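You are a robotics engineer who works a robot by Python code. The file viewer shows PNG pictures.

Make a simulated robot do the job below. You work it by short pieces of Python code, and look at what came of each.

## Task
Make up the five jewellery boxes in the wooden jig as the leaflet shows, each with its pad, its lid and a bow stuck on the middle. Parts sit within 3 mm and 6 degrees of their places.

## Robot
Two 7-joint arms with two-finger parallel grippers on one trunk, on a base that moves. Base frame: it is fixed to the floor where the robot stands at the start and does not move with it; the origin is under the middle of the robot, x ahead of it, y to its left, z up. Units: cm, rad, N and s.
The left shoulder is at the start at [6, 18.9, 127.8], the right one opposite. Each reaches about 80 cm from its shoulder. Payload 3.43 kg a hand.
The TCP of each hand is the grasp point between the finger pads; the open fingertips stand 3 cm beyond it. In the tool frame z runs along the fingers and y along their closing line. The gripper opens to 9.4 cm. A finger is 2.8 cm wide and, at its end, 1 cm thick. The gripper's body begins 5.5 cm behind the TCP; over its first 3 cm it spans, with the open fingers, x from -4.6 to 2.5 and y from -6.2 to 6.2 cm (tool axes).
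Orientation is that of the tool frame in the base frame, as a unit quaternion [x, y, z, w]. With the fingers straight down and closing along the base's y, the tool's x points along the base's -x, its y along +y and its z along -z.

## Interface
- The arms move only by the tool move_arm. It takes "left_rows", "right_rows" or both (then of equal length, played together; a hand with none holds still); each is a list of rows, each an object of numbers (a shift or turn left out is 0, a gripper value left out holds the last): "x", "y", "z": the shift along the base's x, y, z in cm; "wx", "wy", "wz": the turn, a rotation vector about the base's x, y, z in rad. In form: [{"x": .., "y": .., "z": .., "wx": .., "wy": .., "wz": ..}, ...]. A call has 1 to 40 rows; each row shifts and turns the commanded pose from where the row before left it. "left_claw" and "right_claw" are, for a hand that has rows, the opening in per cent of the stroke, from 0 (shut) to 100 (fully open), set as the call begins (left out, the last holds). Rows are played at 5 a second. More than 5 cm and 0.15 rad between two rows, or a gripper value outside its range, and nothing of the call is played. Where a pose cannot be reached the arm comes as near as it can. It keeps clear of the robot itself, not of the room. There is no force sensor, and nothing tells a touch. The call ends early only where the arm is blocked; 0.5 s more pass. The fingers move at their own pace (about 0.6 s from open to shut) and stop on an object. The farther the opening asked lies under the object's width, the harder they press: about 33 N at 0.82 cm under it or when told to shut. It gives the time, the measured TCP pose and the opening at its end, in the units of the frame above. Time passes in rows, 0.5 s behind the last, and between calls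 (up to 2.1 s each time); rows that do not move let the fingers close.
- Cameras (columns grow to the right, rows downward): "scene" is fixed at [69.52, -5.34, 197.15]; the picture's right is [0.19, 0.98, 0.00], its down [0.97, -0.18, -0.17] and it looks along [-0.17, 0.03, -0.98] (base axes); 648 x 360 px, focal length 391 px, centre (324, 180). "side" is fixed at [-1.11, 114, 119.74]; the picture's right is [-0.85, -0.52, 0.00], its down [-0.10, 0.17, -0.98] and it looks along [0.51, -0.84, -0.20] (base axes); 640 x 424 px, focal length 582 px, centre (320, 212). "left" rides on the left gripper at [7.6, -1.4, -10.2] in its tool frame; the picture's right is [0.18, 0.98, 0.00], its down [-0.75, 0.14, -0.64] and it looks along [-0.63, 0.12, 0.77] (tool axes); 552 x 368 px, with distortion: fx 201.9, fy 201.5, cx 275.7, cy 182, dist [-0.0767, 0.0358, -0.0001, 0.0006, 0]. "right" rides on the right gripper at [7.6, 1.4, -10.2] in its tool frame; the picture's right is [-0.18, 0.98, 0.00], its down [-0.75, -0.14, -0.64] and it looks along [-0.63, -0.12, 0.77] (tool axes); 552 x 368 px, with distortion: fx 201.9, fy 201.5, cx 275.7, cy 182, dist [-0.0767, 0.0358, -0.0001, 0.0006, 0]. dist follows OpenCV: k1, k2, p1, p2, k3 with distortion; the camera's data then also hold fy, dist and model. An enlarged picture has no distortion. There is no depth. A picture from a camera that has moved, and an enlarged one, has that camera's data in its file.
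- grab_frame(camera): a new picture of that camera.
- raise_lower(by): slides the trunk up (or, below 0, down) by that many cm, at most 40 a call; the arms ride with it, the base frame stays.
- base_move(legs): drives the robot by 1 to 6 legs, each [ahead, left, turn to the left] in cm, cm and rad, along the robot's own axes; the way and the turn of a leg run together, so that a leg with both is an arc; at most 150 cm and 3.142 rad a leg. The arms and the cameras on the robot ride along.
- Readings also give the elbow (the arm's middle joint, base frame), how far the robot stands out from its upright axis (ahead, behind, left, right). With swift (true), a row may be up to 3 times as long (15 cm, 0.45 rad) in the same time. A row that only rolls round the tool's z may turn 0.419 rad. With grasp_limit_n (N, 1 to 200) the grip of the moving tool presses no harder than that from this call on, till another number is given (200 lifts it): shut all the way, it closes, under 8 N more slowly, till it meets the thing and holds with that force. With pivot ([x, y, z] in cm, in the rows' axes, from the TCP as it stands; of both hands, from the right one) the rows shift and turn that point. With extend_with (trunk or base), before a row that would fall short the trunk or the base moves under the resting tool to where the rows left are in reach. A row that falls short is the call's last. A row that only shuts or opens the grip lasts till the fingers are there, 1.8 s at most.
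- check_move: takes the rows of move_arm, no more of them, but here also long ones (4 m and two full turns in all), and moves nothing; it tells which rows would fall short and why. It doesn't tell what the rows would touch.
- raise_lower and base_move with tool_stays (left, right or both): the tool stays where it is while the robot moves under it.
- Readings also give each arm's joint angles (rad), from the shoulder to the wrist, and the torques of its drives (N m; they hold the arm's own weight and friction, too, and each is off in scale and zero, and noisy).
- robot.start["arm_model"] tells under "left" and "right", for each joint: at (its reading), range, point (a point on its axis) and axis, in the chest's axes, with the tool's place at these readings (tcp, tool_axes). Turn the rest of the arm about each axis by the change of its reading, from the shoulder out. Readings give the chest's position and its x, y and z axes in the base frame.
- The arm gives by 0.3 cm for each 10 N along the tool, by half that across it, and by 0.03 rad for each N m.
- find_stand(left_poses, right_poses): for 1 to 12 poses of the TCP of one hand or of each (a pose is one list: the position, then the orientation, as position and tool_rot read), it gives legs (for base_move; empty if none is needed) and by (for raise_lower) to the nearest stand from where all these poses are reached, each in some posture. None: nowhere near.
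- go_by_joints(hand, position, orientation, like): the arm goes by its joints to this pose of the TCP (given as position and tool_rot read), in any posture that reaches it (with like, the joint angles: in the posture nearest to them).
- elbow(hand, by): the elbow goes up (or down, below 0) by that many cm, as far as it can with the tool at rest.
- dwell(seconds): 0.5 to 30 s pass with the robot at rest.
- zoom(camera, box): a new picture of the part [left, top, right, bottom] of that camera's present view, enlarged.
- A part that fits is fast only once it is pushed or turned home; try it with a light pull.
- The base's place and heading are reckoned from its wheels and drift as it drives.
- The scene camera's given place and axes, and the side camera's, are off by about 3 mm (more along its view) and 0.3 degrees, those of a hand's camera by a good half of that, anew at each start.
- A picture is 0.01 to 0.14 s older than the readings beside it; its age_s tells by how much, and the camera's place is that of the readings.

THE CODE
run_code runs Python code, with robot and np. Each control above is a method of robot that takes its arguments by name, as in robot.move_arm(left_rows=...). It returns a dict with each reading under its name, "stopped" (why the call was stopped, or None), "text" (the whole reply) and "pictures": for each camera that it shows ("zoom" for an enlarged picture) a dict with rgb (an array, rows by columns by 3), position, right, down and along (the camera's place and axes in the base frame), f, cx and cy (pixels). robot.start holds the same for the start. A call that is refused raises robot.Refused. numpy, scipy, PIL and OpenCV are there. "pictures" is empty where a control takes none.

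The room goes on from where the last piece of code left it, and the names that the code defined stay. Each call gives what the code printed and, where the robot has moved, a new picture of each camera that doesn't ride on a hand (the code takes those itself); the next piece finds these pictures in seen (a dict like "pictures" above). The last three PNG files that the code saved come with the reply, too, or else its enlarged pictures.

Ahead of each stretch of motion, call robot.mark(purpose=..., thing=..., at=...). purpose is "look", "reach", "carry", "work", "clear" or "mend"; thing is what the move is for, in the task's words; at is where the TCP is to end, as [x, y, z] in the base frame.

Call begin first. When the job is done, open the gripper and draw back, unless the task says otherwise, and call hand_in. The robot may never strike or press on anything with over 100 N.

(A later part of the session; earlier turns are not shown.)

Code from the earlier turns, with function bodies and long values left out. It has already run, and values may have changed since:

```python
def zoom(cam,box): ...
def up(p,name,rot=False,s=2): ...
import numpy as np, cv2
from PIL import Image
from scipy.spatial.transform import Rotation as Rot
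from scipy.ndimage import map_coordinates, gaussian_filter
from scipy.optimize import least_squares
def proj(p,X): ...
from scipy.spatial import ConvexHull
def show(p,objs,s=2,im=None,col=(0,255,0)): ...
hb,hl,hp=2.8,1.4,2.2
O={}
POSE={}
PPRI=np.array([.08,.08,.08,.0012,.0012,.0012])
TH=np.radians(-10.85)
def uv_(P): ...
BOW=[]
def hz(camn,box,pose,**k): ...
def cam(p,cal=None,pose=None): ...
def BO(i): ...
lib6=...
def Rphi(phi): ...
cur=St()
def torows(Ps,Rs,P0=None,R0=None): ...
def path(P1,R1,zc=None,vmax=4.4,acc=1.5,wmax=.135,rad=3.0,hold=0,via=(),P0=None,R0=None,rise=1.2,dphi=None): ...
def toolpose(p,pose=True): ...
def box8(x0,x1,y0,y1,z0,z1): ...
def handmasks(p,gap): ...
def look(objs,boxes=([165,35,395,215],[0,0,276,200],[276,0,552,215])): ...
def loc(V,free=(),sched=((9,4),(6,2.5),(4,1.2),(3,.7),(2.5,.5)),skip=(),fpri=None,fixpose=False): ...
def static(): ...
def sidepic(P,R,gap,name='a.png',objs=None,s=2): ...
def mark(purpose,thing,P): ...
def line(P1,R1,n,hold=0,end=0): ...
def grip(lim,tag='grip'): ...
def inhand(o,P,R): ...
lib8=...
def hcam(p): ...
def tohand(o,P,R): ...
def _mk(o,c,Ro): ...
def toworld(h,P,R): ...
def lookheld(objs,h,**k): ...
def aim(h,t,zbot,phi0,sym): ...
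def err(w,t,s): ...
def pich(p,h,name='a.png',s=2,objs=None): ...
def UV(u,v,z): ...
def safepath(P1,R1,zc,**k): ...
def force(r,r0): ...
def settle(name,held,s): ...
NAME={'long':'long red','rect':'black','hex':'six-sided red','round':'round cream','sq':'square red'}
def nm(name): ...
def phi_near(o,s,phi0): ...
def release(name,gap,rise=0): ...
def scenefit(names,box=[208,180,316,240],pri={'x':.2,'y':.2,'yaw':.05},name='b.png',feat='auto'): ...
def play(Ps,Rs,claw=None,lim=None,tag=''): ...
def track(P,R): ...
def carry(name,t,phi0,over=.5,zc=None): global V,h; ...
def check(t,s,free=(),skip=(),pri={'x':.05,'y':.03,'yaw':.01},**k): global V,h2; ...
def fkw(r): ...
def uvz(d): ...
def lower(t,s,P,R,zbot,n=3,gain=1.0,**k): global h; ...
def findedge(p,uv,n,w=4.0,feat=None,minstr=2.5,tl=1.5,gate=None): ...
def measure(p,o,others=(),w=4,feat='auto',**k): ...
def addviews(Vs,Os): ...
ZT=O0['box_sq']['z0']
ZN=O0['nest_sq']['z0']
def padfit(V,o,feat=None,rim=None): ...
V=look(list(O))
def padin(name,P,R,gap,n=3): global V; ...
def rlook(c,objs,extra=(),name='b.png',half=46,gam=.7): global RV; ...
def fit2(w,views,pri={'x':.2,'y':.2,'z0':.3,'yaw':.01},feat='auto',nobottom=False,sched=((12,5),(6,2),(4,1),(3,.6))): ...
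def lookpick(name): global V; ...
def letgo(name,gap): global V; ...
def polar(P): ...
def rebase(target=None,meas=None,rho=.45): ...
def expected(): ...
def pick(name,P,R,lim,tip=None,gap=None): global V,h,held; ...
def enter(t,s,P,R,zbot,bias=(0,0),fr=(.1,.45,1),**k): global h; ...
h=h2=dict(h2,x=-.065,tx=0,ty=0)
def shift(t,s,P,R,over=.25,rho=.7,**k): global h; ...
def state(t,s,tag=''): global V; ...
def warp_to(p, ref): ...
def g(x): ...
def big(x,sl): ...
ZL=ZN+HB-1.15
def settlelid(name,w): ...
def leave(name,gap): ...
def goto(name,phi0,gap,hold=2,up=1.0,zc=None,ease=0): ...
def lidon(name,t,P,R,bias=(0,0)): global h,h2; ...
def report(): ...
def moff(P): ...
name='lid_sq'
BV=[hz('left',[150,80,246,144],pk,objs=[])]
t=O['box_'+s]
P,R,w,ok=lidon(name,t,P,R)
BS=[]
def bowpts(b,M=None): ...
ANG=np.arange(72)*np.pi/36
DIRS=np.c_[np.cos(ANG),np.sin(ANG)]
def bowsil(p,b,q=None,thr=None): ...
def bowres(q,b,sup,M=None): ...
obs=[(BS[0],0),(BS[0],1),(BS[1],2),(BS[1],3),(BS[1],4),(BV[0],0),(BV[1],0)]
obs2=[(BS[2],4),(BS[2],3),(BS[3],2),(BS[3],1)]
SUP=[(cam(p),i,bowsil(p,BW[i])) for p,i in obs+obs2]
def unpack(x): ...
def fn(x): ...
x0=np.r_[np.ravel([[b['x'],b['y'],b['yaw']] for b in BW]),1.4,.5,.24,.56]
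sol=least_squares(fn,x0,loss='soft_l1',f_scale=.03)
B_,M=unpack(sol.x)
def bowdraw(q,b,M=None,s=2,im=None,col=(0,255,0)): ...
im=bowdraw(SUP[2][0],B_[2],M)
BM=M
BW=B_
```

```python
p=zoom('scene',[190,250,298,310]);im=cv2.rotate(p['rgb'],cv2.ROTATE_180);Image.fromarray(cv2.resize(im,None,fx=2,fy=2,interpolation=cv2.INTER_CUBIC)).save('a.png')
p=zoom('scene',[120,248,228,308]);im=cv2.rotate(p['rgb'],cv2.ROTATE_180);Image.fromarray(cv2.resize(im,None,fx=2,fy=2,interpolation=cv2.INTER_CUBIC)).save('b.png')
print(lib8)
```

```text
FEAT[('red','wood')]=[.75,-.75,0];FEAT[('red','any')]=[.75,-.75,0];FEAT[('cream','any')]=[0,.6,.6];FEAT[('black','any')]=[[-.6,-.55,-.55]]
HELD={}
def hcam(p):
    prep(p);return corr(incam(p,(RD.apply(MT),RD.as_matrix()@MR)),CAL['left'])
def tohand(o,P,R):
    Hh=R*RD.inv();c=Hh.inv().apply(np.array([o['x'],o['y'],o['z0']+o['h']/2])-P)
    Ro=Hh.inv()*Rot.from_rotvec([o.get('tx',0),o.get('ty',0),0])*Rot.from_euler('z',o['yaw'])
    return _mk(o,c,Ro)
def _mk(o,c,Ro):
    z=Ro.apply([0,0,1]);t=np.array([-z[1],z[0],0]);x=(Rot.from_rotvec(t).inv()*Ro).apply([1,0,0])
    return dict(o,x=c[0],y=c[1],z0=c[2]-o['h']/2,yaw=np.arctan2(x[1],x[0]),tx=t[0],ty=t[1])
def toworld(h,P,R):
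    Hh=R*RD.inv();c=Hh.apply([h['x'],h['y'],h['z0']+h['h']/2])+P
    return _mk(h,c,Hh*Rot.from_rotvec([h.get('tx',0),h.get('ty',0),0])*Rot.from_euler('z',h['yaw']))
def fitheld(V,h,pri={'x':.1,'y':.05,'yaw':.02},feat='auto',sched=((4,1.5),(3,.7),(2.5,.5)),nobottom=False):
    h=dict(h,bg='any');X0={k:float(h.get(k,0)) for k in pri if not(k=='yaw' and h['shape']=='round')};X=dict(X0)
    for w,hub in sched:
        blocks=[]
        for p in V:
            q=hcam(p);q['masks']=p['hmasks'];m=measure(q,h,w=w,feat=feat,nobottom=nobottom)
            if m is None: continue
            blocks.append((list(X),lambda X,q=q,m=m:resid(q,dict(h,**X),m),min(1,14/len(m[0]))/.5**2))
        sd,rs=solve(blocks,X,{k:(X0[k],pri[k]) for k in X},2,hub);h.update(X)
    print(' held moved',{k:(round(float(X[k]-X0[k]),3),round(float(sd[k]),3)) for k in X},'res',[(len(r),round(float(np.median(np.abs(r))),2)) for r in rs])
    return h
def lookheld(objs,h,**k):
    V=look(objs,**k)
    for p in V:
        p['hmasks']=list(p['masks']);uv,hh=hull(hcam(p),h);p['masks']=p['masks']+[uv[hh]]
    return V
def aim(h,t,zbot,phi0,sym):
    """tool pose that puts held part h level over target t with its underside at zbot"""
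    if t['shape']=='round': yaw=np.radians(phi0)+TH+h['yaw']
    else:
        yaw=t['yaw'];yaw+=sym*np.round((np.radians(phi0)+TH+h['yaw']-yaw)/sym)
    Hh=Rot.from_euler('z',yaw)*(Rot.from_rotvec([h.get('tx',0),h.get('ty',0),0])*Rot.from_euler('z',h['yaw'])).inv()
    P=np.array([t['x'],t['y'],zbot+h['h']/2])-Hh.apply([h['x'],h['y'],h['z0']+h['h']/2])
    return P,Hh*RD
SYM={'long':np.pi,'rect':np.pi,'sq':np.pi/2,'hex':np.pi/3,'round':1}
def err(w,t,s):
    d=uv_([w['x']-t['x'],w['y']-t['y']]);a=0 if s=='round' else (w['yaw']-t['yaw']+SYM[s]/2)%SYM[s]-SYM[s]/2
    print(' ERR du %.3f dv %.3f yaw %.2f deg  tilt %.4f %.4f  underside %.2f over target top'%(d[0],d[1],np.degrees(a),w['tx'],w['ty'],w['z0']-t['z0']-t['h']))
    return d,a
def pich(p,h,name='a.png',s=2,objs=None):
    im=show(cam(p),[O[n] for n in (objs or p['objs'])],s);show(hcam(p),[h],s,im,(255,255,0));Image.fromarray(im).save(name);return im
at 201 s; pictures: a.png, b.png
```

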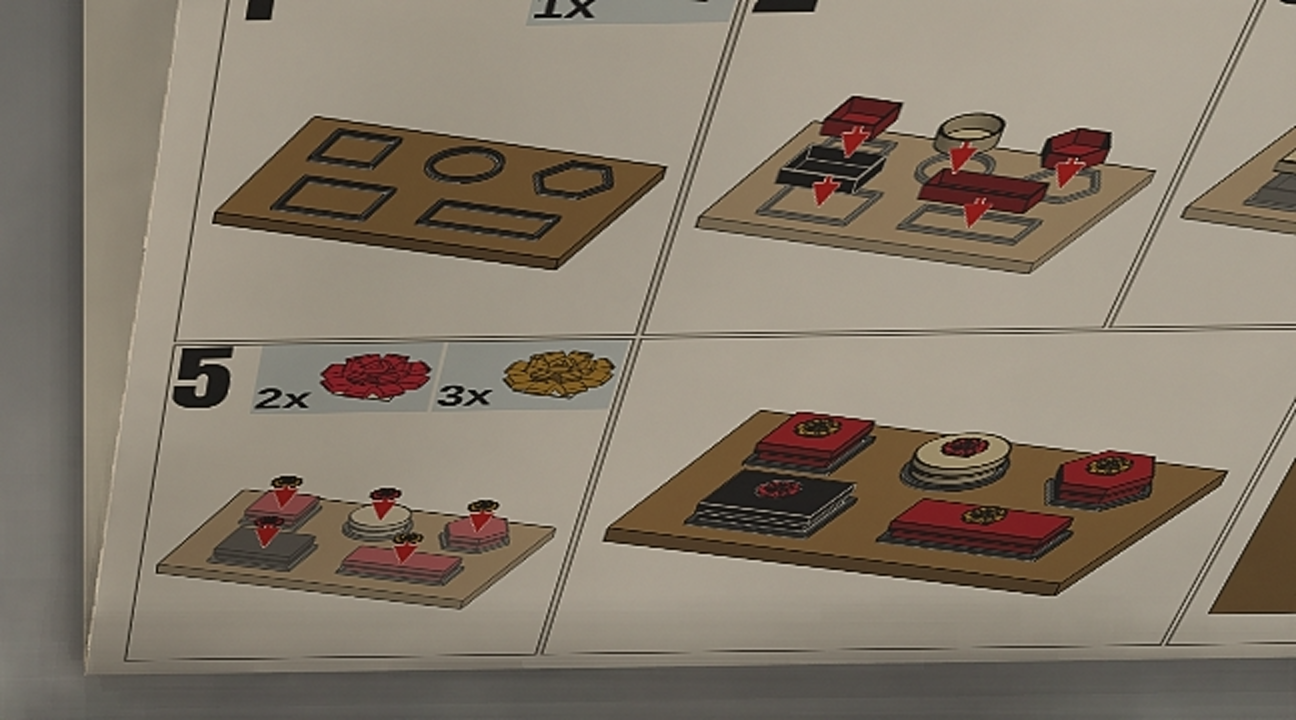

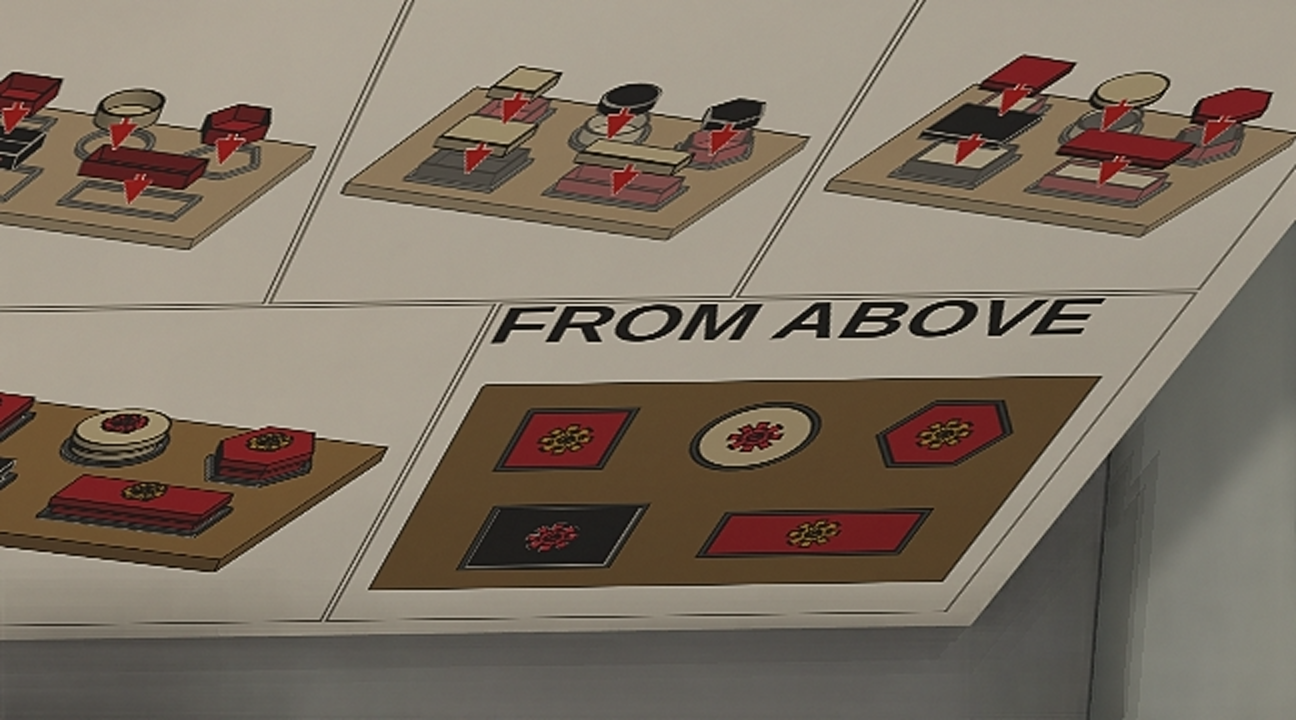

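```python
libb='''
RED=[False,True,False,True,False];ZTOP=ZN+2.97;LEFT=[0,1,2,3,4]
def bowsup(p,q,b,red,masks=()):
    U=proj(q,bowpts(b));c=U.mean(0);rad=np.linalg.norm(U-c,axis=1).max();H_,W_=p['rgb'].shape[:2]
    if c[0]<0 or c[1]<0 or c[0]>W_ or c[1]>H_: return None
    k=3;x0,y0=np.maximum(0,(c-rad*1.35).astype(int));x1,y1=(c+rad*1.35).astype(int)
    im=cv2.resize(p['rgb'][y0:y1,x0:x1],None,fx=k,fy=k,interpolation=cv2.INTER_CUBIC).astype(np.float32)
    d=gaussian_filter(im[...,0]-im[...,1]-34 if red else im[...,1]-im[...,2]-21,1.5);m=(d>0).astype(np.uint8)
    poly_=U[ConvexHull(U).vertices];poly_=c+(poly_-c)*1.25;mm=np.zeros_like(m);cv2.fillPoly(mm,[np.round((poly_-[x0,y0])*k).astype(np.int32)],1);m&=mm
    n,lab,st,ce=cv2.connectedComponentsWithStats(m)
    if n<2: return None
    m=np.isin(lab,[j for j in range(1,n) if st[j,4]>.03*st[1:,4].max()])
    yy,xx=np.nonzero(m);pts=np.c_[(xx+.5)/k+x0,(yy+.5)/k+y0];pts=pts[ConvexHull(pts).vertices]
    sp=U[(U@DIRS.T).argmax(0)];ok=(sp[:,0]>4)&(sp[:,1]>4)&(sp[:,0]<W_-4)&(sp[:,1]<H_-4)
    for M_ in masks: ok&=np.array([cv2.pointPolygonTest(M_.astype(np.float32),(float(a),float(b_)),True)<-rad*.04 for a,b_ in sp])
    return ((pts@DIRS.T).max(0),ok) if ok.sum()>20 else None
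def bowloc(idx):
    """tool pose from the bows that lie in the tray"""
    global V
    V=look([],boxes=([215,70,353,162],[190,0,370,120]));pk=V[0]['pose'];ex=expected()
    for it in range(2):
        ob=[]
        for p in V:
            for i in idx:
                s_=bowsup(p,cam(p),BW[i],RED[i],p['masks'])
                if s_ is not None: ob.append((p,i,s_))
        def fn(x):
            POSE[pk]=x;out=[x/np.array(PPRI),(toolpose(V[0])[0]-ex)/.15]
            for p,i,(sup,ok) in ob: out.append(bowres(cam(p),BW[i],sup)[ok]/.02/4)
            return np.concatenate(out)
        POSE[pk]=least_squares(fn,POSE[pk],x_scale=np.array(PPRI)).x
    print(' loc',np.round(POSE[pk],3),[(i,int(ok.sum()),round(float(bowres(cam(p),BW[i],sup)[ok].mean()),3),round(float(bowres(cam(p),BW[i],sup)[ok].std()),3)) for p,i,(sup,ok) in ob])
    im=None
    for i in idx[:1]: im=bowdraw(cam(V[0]),BW[i],im=im)
    Image.fromarray(im).save('a.png');P,R=toolpose(V[0]);track(P,R);print(' at-aim',np.round(P-cur.P,3));return P,R
def bowname(i,s): return '%s bow for the %s box'%('red' if RED[i] else 'gold',NAME[s])
ZC=ZTOP+1.35+1.5+3
def bowgoto(i,s,gap,tip,hold=2,ease=.45,R1=None,zc=None):
    b=BW[i];rebase(b);R1=R1 or Rphi(-90);P1=np.array([b['x'],b['y'],ZT+tip+3])
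    mark('reach',bowname(i,s),[b['x'],b['y'],ZT+3.25])
    Ps,Rs=safepath(P1,R1,zc or ZC,rad=2.0,rise=2.0,hold=hold,P0=cur.P+[0,0,ease])
    c=robot.check_move(left_rows=torows(Ps,Rs))['text']
    if 'every row' not in c: print(c);raise RuntimeError('reach')
    return play(Ps,Rs,claw=gap,tag='hover bow%d'%i)
def bowinhand(p,hb,red,free=('x','y','yaw'),name='c.png'):
    hb=dict(hb);q=hcam(p);ms=p.get('hmasks',p['masks'])
    for it in range(2):
        sup,ok=bowsup(p,q,hb,red,ms);x0=np.array([hb[k] for k in free])
        sol=least_squares(lambda x:np.r_[bowres(q,dict(hb,**dict(zip(free,x))),sup)[ok],(x-x0)*.05],x0,loss='soft_l1',f_scale=.03);hb.update(zip(free,sol.x))
    rr=bowres(q,hb,sup)[ok];print(' bow in hand',{k:round(float(hb[k]),3) for k in ('x','y','z0','yaw')},'n',ok.sum(),'res %.3f %.3f'%(rr.mean(),rr.std()))
    Image.fromarray(bowdraw(q,hb,col=(0,255,255))).save(name);return hb
'''
exec(libb)
settlelid('lid_sq',w)
r=bowgoto(0,'hex',6.2,2.2,hold=3,zc=ZTOP+1.6+3);P,R=bowloc([0,1]);ps=report();sidepic(P,R,6.2,'c.png')
```

```text
leaflet gap 4.3
hover bow0 t=204.2 rows 12 read-aim [-0.08 -0.   -0.  ] rot [ 0.003 -0.     0.   ] gap 6.17 trunk 121.0  
 loc [-0.015  0.087  0.085 -0.     0.    -0.   ] [(0, 72, 0.008, 0.008), (1, 38, 0.005, 0.006)]
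 true-cmd u,v,z [ 0.093 -0.051 -0.152] [0.002 0.006 0.005]
 at-aim [-0.039 -0.039 -0.042]
  lid_long off nest u,v [-0.067 -0.141] yaw -0.01 res 0.03 n 26
  lid_rect off nest u,v [0.002 0.159] yaw -0.17 res 0.03 n 14
  lid_hex off nest u,v [-0.026 -0.066] yaw -0.26 res 0.09 n 28
  lid_round off nest u,v [ 0.022 -0.044] yaw 0.00 res 0.07 n 26
  lid_sq off nest u,v [ 0.002 -0.142] yaw -0.03 res 0.02 n 28
at 204 s; pictures: scene, side, a.png, b.png, c.png
```

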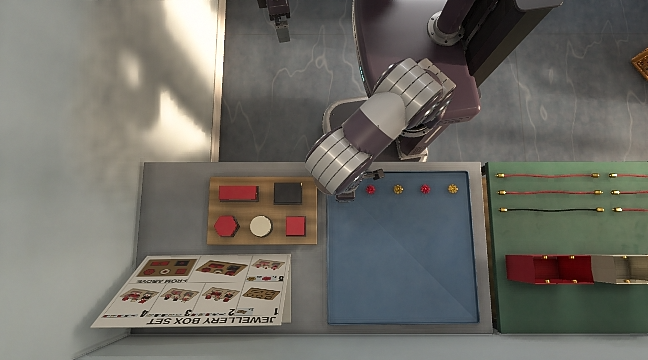

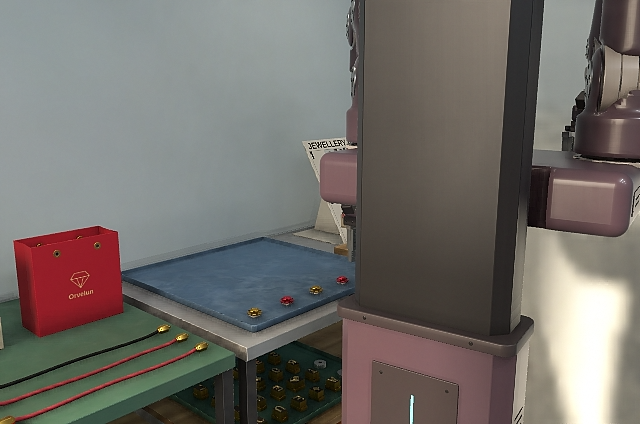

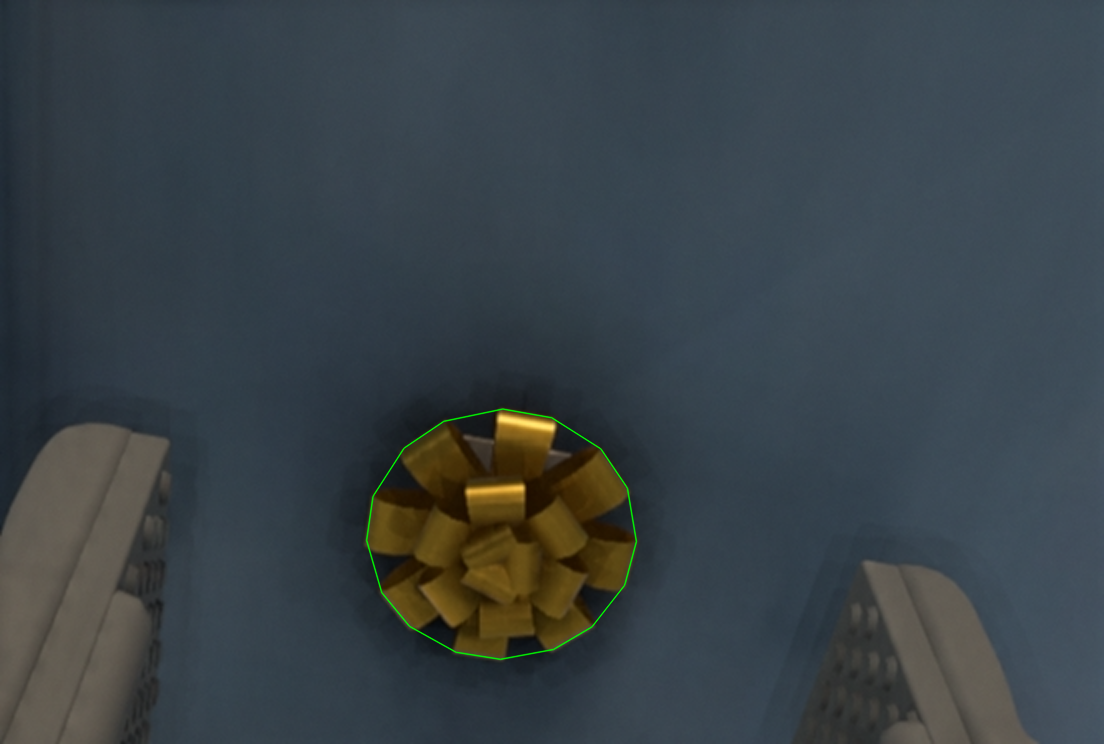

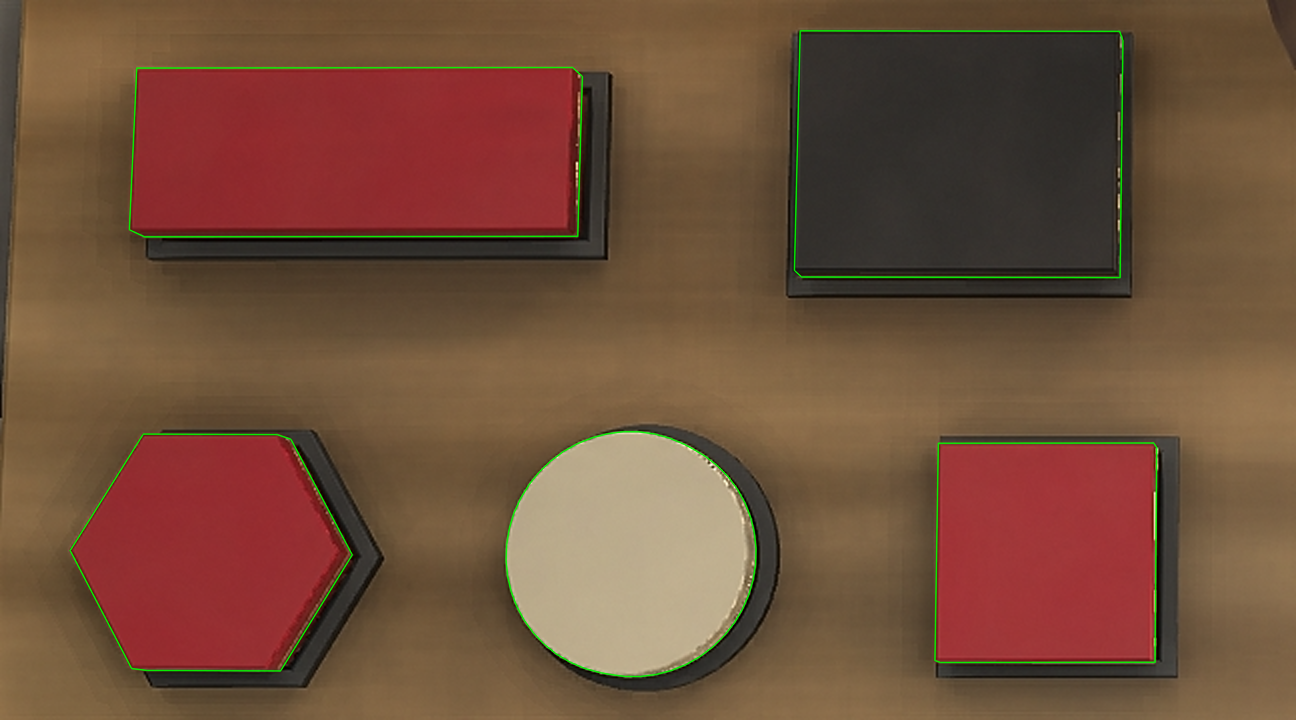

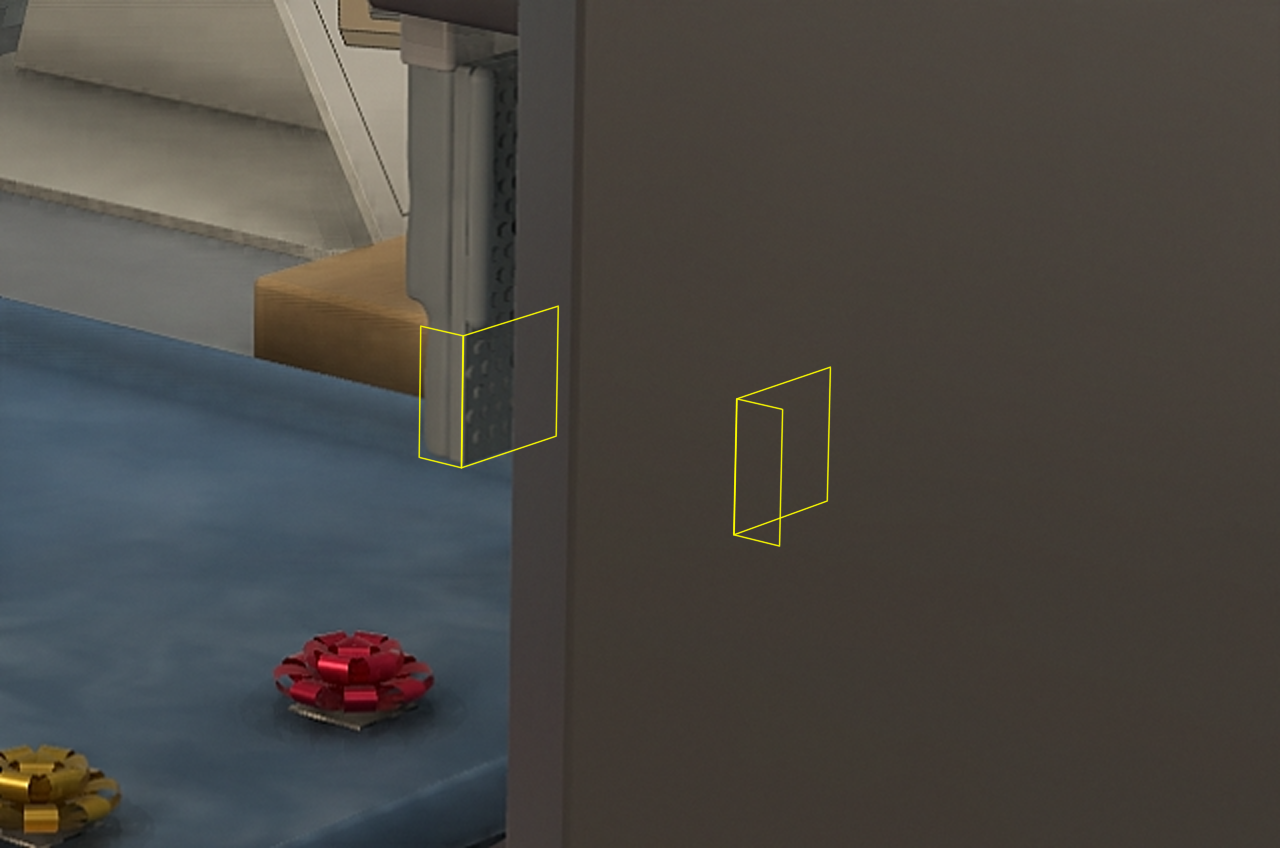

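```python
def bowgrip(i,lim=10):
    global V,h,hb
    r=grip(lim);V=look([],boxes=([215,90,353,182],));P,R=toolpose(V[0])
    Pe=expected();z=(P[2]+.08)*.6+Pe[2]*.4;print(' z read %.3f expected %.3f'%(P[2],Pe[2]));P[2]=z
    b=BW[i];h=tohand(dict(BO(i),x=b['x'],y=b['y'],yaw=b['yaw']),P,R);print(' guess',{k:round(float(h[k]),3) for k in ('x','y','z0','yaw')})
    hb=bowinhand(V[0],h,RED[i]);h.update({k:hb[k] for k in ('x','y','yaw')});LEFT.remove(i);return P,R
i=0;s='hex';b=BW[i];rebase(meas=P)
play(*line(np.array([b['x'],b['y'],ZT+.25+3]),Rphi(-90),3),claw=4.0,tag='down')
P,R=bowgrip(i);sidepic(P,R,cur.r['left_finger_gap'],'b.png')
```

```text
down t=205.2 rows 3 read-aim [ 0.03  0.02 -0.03] rot [-0.002  0.006  0.003] gap 3.95 trunk 120.3  
grip t=206.5 rows 1 read-aim [-0.02  0.03  0.02] rot [-0.     0.     0.003] gap 2.53 trunk 120.3  
 z read 83.946 expected 83.792
 guess {'x': 0.135, 'y': -0.132, 'z0': -3.409, 'yaw': 1.572}
 bow in hand {'x': 0.069, 'y': 0.003, 'z0': -3.409, 'yaw': 1.573} n 47 res 0.010 0.012
at 207 s; pictures: scene, side, c.png, b.png
```

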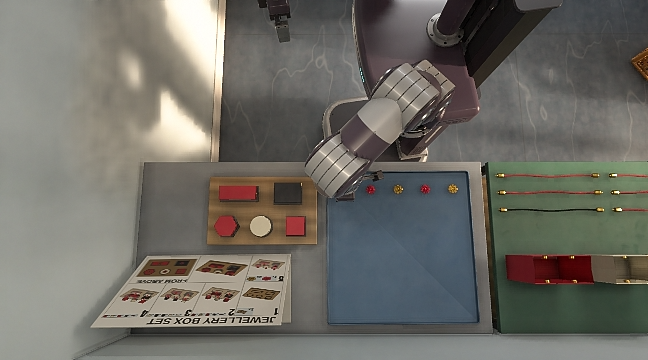

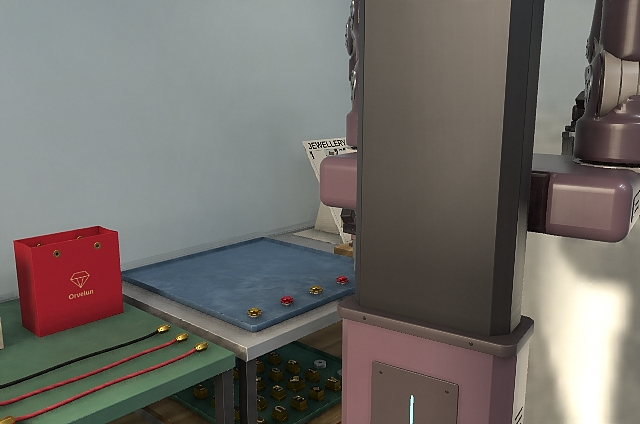

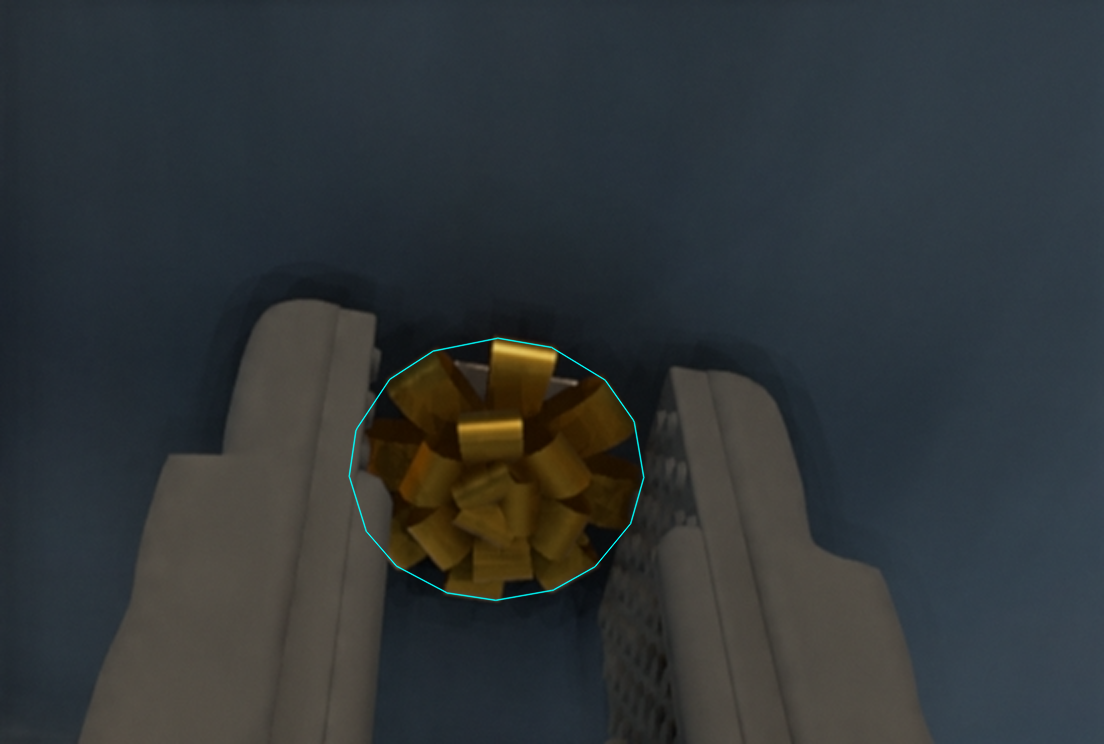

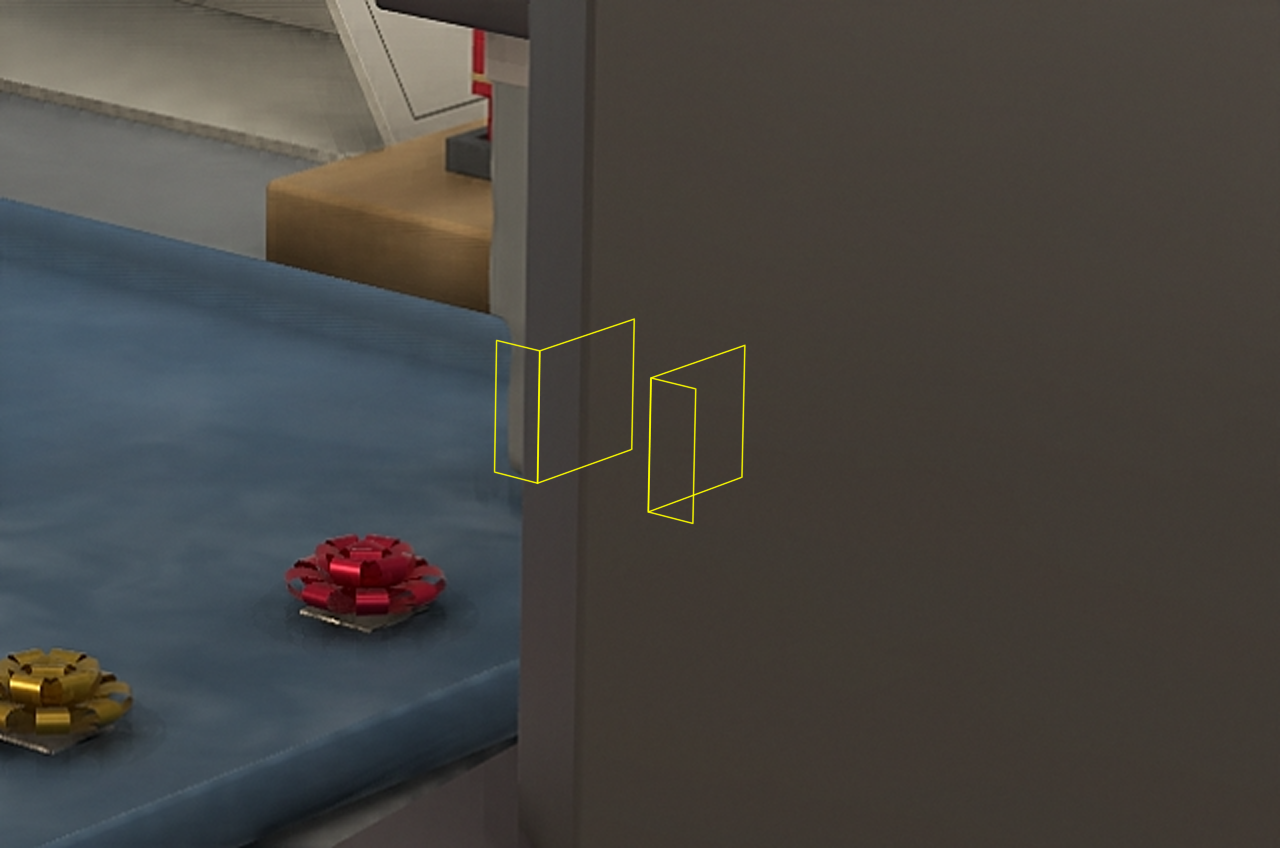

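```python
def bowtarget(s):
    l,n=O['lid_'+s],O['nest_'+s]
    return dict(shape='round',x=.6*l['x']+.4*n['x'],y=.6*l['y']+.4*n['y'],z0=ZL,h=ZTOP-ZL,yaw=BW[2]['yaw'])
def bowaim(h,t,zbot,R1=None):
    if R1 is None:
        R1=Rphi(-90);a=(toworld(h,np.zeros(3),R1)['yaw']-t['yaw']+np.pi/8)%(np.pi/4)-np.pi/8;R1=Rot.from_euler('z',-a)*R1
    w=toworld(h,np.zeros(3),R1);return np.array([t['x']-w['x'],t['y']-w['y'],zbot-w['z0']]),R1
def bowstate(i,t,fit=True,name='a.png'):
    global V,h
    V=lookheld(list(O),h);P,R=loc(V);track(P,R)
    p=hz('left',[215,90,353,182],V[0]['pose'],objs=list(O));p['masks']=handmasks(p,cur.r['left_finger_gap'])
    hb=bowinhand(p,h,RED[i])
    if fit: h.update({k:hb[k] for k in ('x','y','yaw')})
    w=toworld(h,P,R);d=uv_([w['x']-t['x'],w['y']-t['y']]);a=(w['yaw']-t['yaw']+np.pi/8)%(np.pi/4)-np.pi/8
    print(' ERR du %.3f dv %.3f yaw %.1f deg tilt %.3f %.3f underside %.2f over the lid'%(d[0],d[1],np.degrees(a),w['tx'],w['ty'],w['z0']-ZTOP))
    im=show(cam(V[0]),[O[n] for n in O],2);bowdraw(hcam(V[0]),h,im=im,col=(0,255,255));Image.fromarray(im).save(name);return P,R,w
def bowcarry(i,s,over=.6,R1=None):
    t=bowtarget(s);rebase(t);P1,R1=bowaim(h,t,ZTOP+over,R1);mark('carry',bowname(i,s),P1-[0,0,over])
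    Ps,Rs=safepath(P1,R1,ZTOP+1.35+1.5-h['z0'],rad=2.0,rise=2.8)
    c=robot.check_move(left_rows=torows(Ps,Rs))['text']
    if 'every row' not in c: print(c);raise RuntimeError('reach')
    play(Ps,Rs,tag='carry bow%d'%i);return (t,)+bowstate(i,t)
t,P,R,w=bowcarry(i,s)
```

```text
leaflet gap 5.5
carry bow0 t=209.6 rows 13 read-aim [ 0.28 -0.29 -0.25] rot [-0.001  0.002 -0.001] gap 2.52 trunk 120.6  
 loc [ 0.001  0.063 -0.024 -0.001  0.    -0.001] sd [0.014 0.014 0.009] {'nest_long': (24, 0.13), 'nest_hex': (69, 0.11), 'lid_long': (37, 0.07), 'lid_hex': (29, 0.14), 'nest_round': (16, 0.26), 'lid_round': (13, 0.27)}
 true-cmd u,v,z [ 0.257 -0.141 -0.275] [0.001 0.006 0.004]
 bow in hand {'x': 0.062, 'y': 0.013, 'z0': -3.409, 'yaw': 1.577} n 43 res 0.002 0.012
 ERR du 0.157 dv -0.112 yaw 0.3 deg tilt -0.001 0.001 underside 0.44 over the lid
at 210 s; pictures: scene, side, c.png, a.png
```

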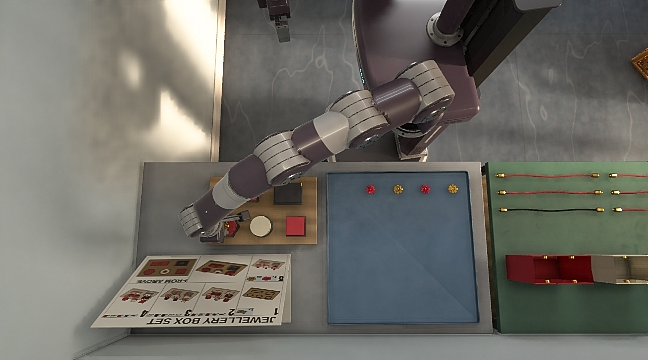

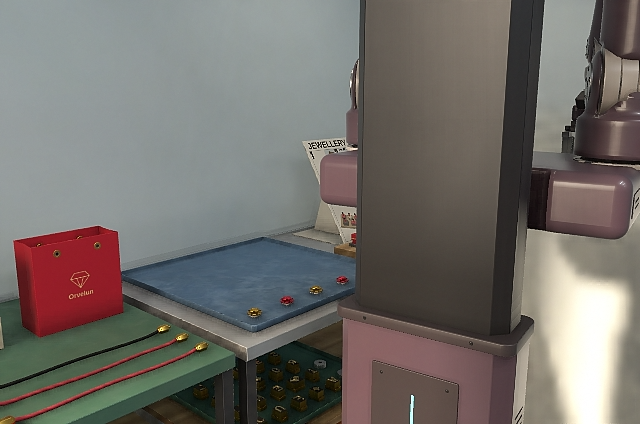

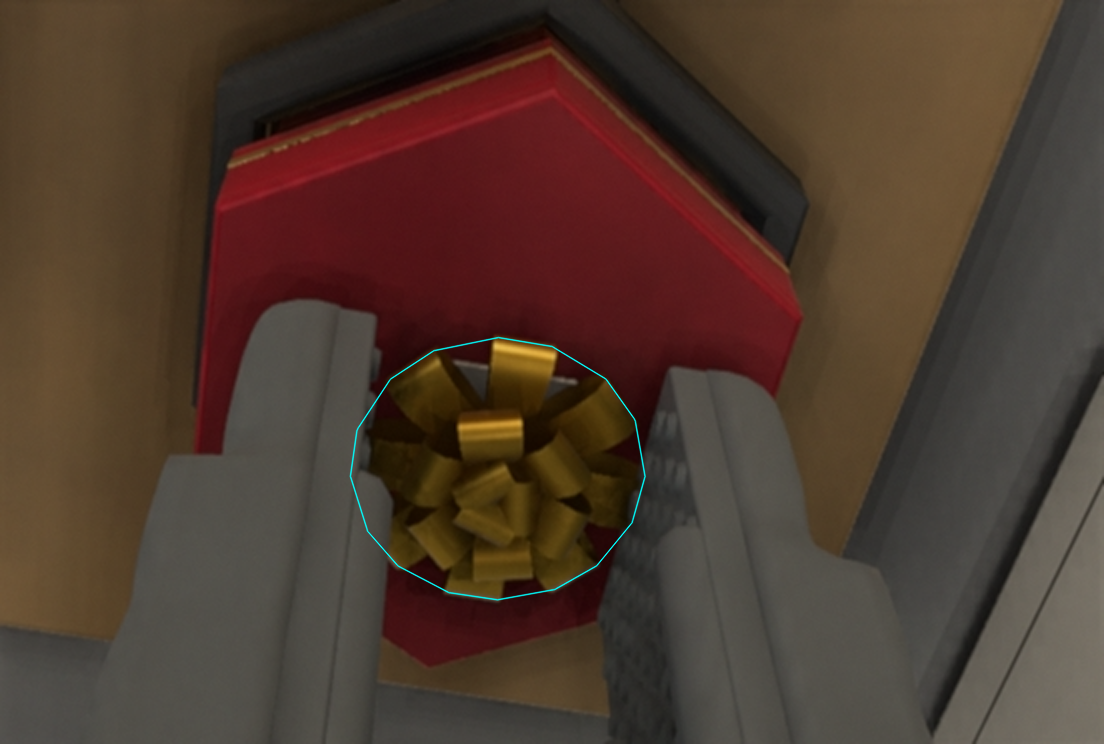

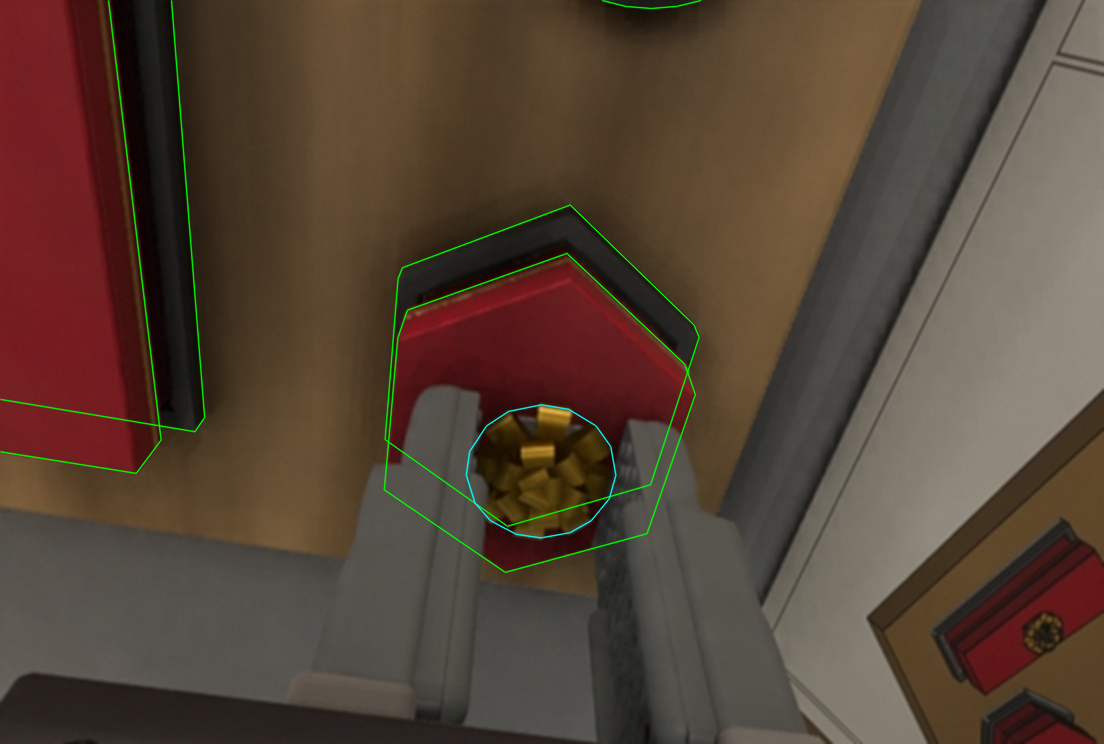

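```python
def bowdown(i,t,P,R,w,over,rho=.65,tag='lower',end=0):
    P1=P+[t['x']-w['x'],t['y']-w['y'],ZTOP+over-w['z0']]
    rebase(meas=P,rho=rho);cur.P[2]=P[2];cur.R=R;d=P1-cur.P
    if over>0: Ps=[cur.P+d*[.7,.7,.5],P1]
    else:
        f=max(0,(w['z0']-ZTOP-.12)/(w['z0']-ZTOP-over));Ps=([cur.P+d*[1,1,f*.5]] if f>.2 else [])+[cur.P+d*[1,1,f],cur.P+d*[1,1,(1+f)/2],P1]+[P1]*end
    return play(Ps,[R]*len(Ps),tag=tag)
rfree=cur.r
bowdown(i,t,P,R,w,.17);force(cur.r,rfree);P,R,w=bowstate(i,t)
if np.hypot(w['x']-t['x'],w['y']-t['y'])<.13:
    rfree=cur.r;mark('work',bowname(i,s),P+[0,0,ZTOP-w['z0']]);r=bowdown(i,t,P,R,w,-.42,rho=.8,tag='press',end=2);force(r,rfree);P,R,w=bowstate(i,t,fit=False)
```

```text
lower t=210.1 rows 2 read-aim [ 0.06  0.01 -0.02] rot [-0.002  0.    -0.002] gap 2.52 trunk 120.6  
 dtau [-0.29  0.39 -0.09 -0.01 -0.09  0.05  0.06] push u,v,z [-0.2 -0.6 -0.7]
 loc [-0.004  0.04   0.063 -0.001  0.001 -0.001] sd [0.012 0.013 0.007] {'nest_long': (24, 0.06), 'nest_hex': (70, 0.1), 'nest_round': (21, 0.2), 'lid_long': (37, 0.09), 'lid_hex': (42, 0.11), 'lid_round': (19, 0.11)}
 true-cmd u,v,z [ 0.236 -0.066 -0.246] [0.    0.006 0.004]
 bow in hand {'x': 0.056, 'y': 0.003, 'z0': -3.409, 'yaw': 1.582} n 42 res -0.004 0.005
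 ERR du 0.020 dv 0.036 yaw 0.6 deg tilt -0.002 0.002 underside 0.20 over the lid
press t=211.2 rows 5 read-aim [ 0.03 -0.15  0.3 ] rot [-0.004  0.    -0.001] gap 2.53 trunk 120.5  
 dtau [ 0.49  4.24  1.79  0.42 -0.11 -0.53 -0.01] push u,v,z [ 3.  -3.8 -9.9]
 loc [ 0.097  0.117 -0.099  0.    -0.     0.001] sd [0.013 0.013 0.007] {'nest_long': (24, 0.07), 'nest_hex': (69, 0.15), 'nest_round': (20, 0.07), 'lid_long': (37, 0.07), 'lid_hex': (43, 0.2), 'lid_round': (17, 0.14)}
 true-cmd u,v,z [ 0.225 -0.04   0.214] [-0.003  0.005  0.004]
 bow in hand {'x': 0.058, 'y': -0.003, 'z0': -3.409, 'yaw': 1.565} n 47 res -0.002 0.008
 ERR du 0.020 dv 0.008 yaw 0.6 deg tilt -0.005 0.001 underside 0.04 over the lid
at 211 s; pictures: scene, side, c.png, a.png
```

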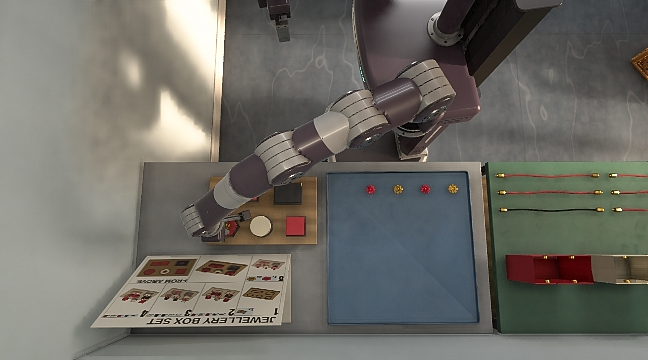

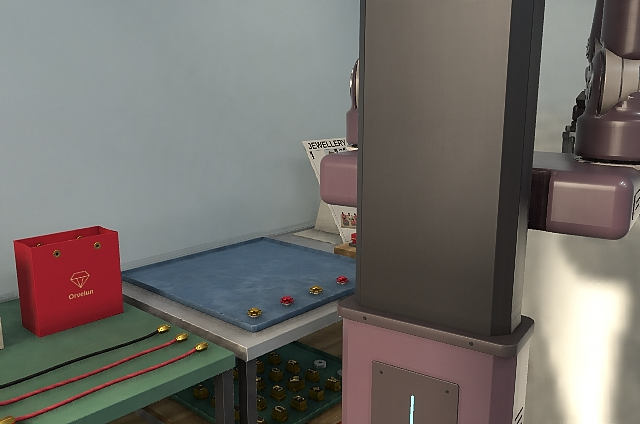

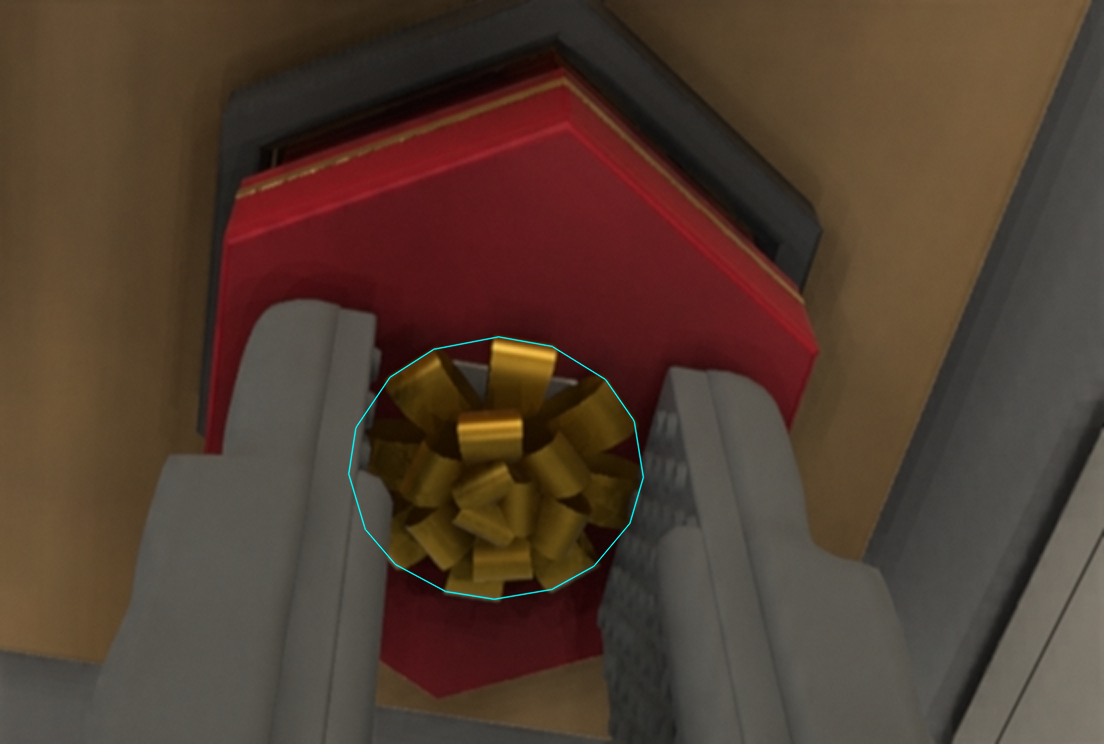

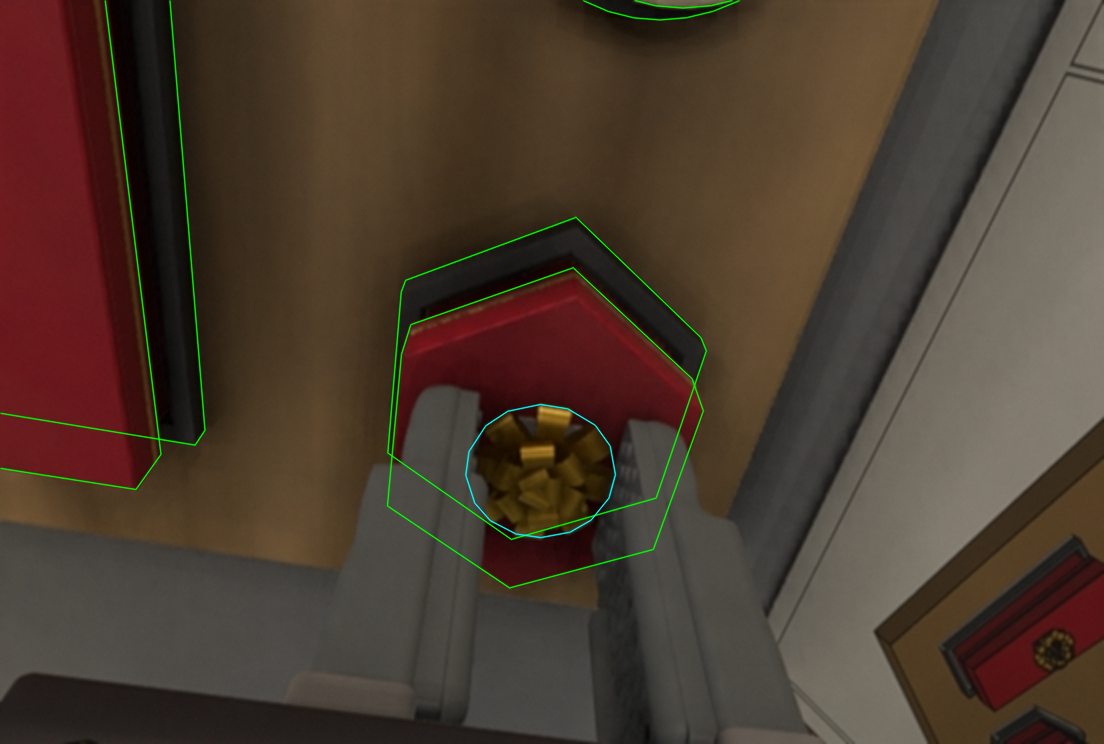

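```python
pc0=hz('left',[215,90,353,182],V[0]['pose'],objs=list(O));Ppress=P.copy();curpress=cur.P.copy()
pr0=rlook([t['x'],t['y'],ZTOP],['lid_hex'],name='b.png')
mark('work',bowname(i,s),P+[0,0,.3])
r=play([cur.P+[0,0,.45],cur.P+[0,0,.85]],[cur.R]*2,tag='pull');force(r,rfree)
V=lookheld(list(O),h);P,R=loc(V,skip=['lid_hex']);track(P,R);print('risen',P-Ppress)
pc1=hz('left',[215,90,353,182],V[0]['pose'],objs=list(O))
Image.fromarray(np.hstack([pc0['rgb'],pc1['rgb']])).save('a.png')
pr1=rlook([t['x'],t['y'],ZTOP],['lid_hex'],name='c.png')
```

```text
loc [-0.076  0.012 -0.1   -0.    -0.     0.002] sd [0.044 0.051 0.053] {'nest_long': (26, 0.06), 'nest_rect': (18, 0.11), 'nest_hex': (21, 0.22), 'nest_round': (17, 0.19), 'lid_long': (15, 0.82), 'lid_rect': (13, 0.33)}
pull t=212.1 rows 2 read-aim [-0.07  0.07 -0.03] rot [-0.002 -0.    -0.001] gap 2.52 trunk 120.6  
 dtau [ 0.    0.9  -0.11 -0.44  0.02  0.1  -0.03] push u,v,z [ 0.9 -1.6 -2.1]
 loc [-0.02   0.112  0.068  0.    -0.    -0.   ] sd [0.015 0.013 0.01 ] {'nest_long': (24, 0.09), 'nest_hex': (67, 0.13), 'nest_round': (21, 0.12), 'lid_long': (39, 0.11), 'lid_round': (21, 0.09)}
 true-cmd u,v,z [ 0.2    0.052 -0.184] [-0.002  0.005  0.004]
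risen [-0.008  0.095  0.451]
 loc [-0.09   0.017 -0.107  0.    -0.     0.002] sd [0.044 0.051 0.052] {'nest_long': (26, 0.07), 'nest_rect': (17, 0.09), 'nest_hex': (22, 0.22), 'nest_round': (17, 0.16), 'lid_long': (15, 0.8), 'lid_rect': (13, 0.29)}
at 212 s; pictures: scene, side, b.png, a.png, c.png
```

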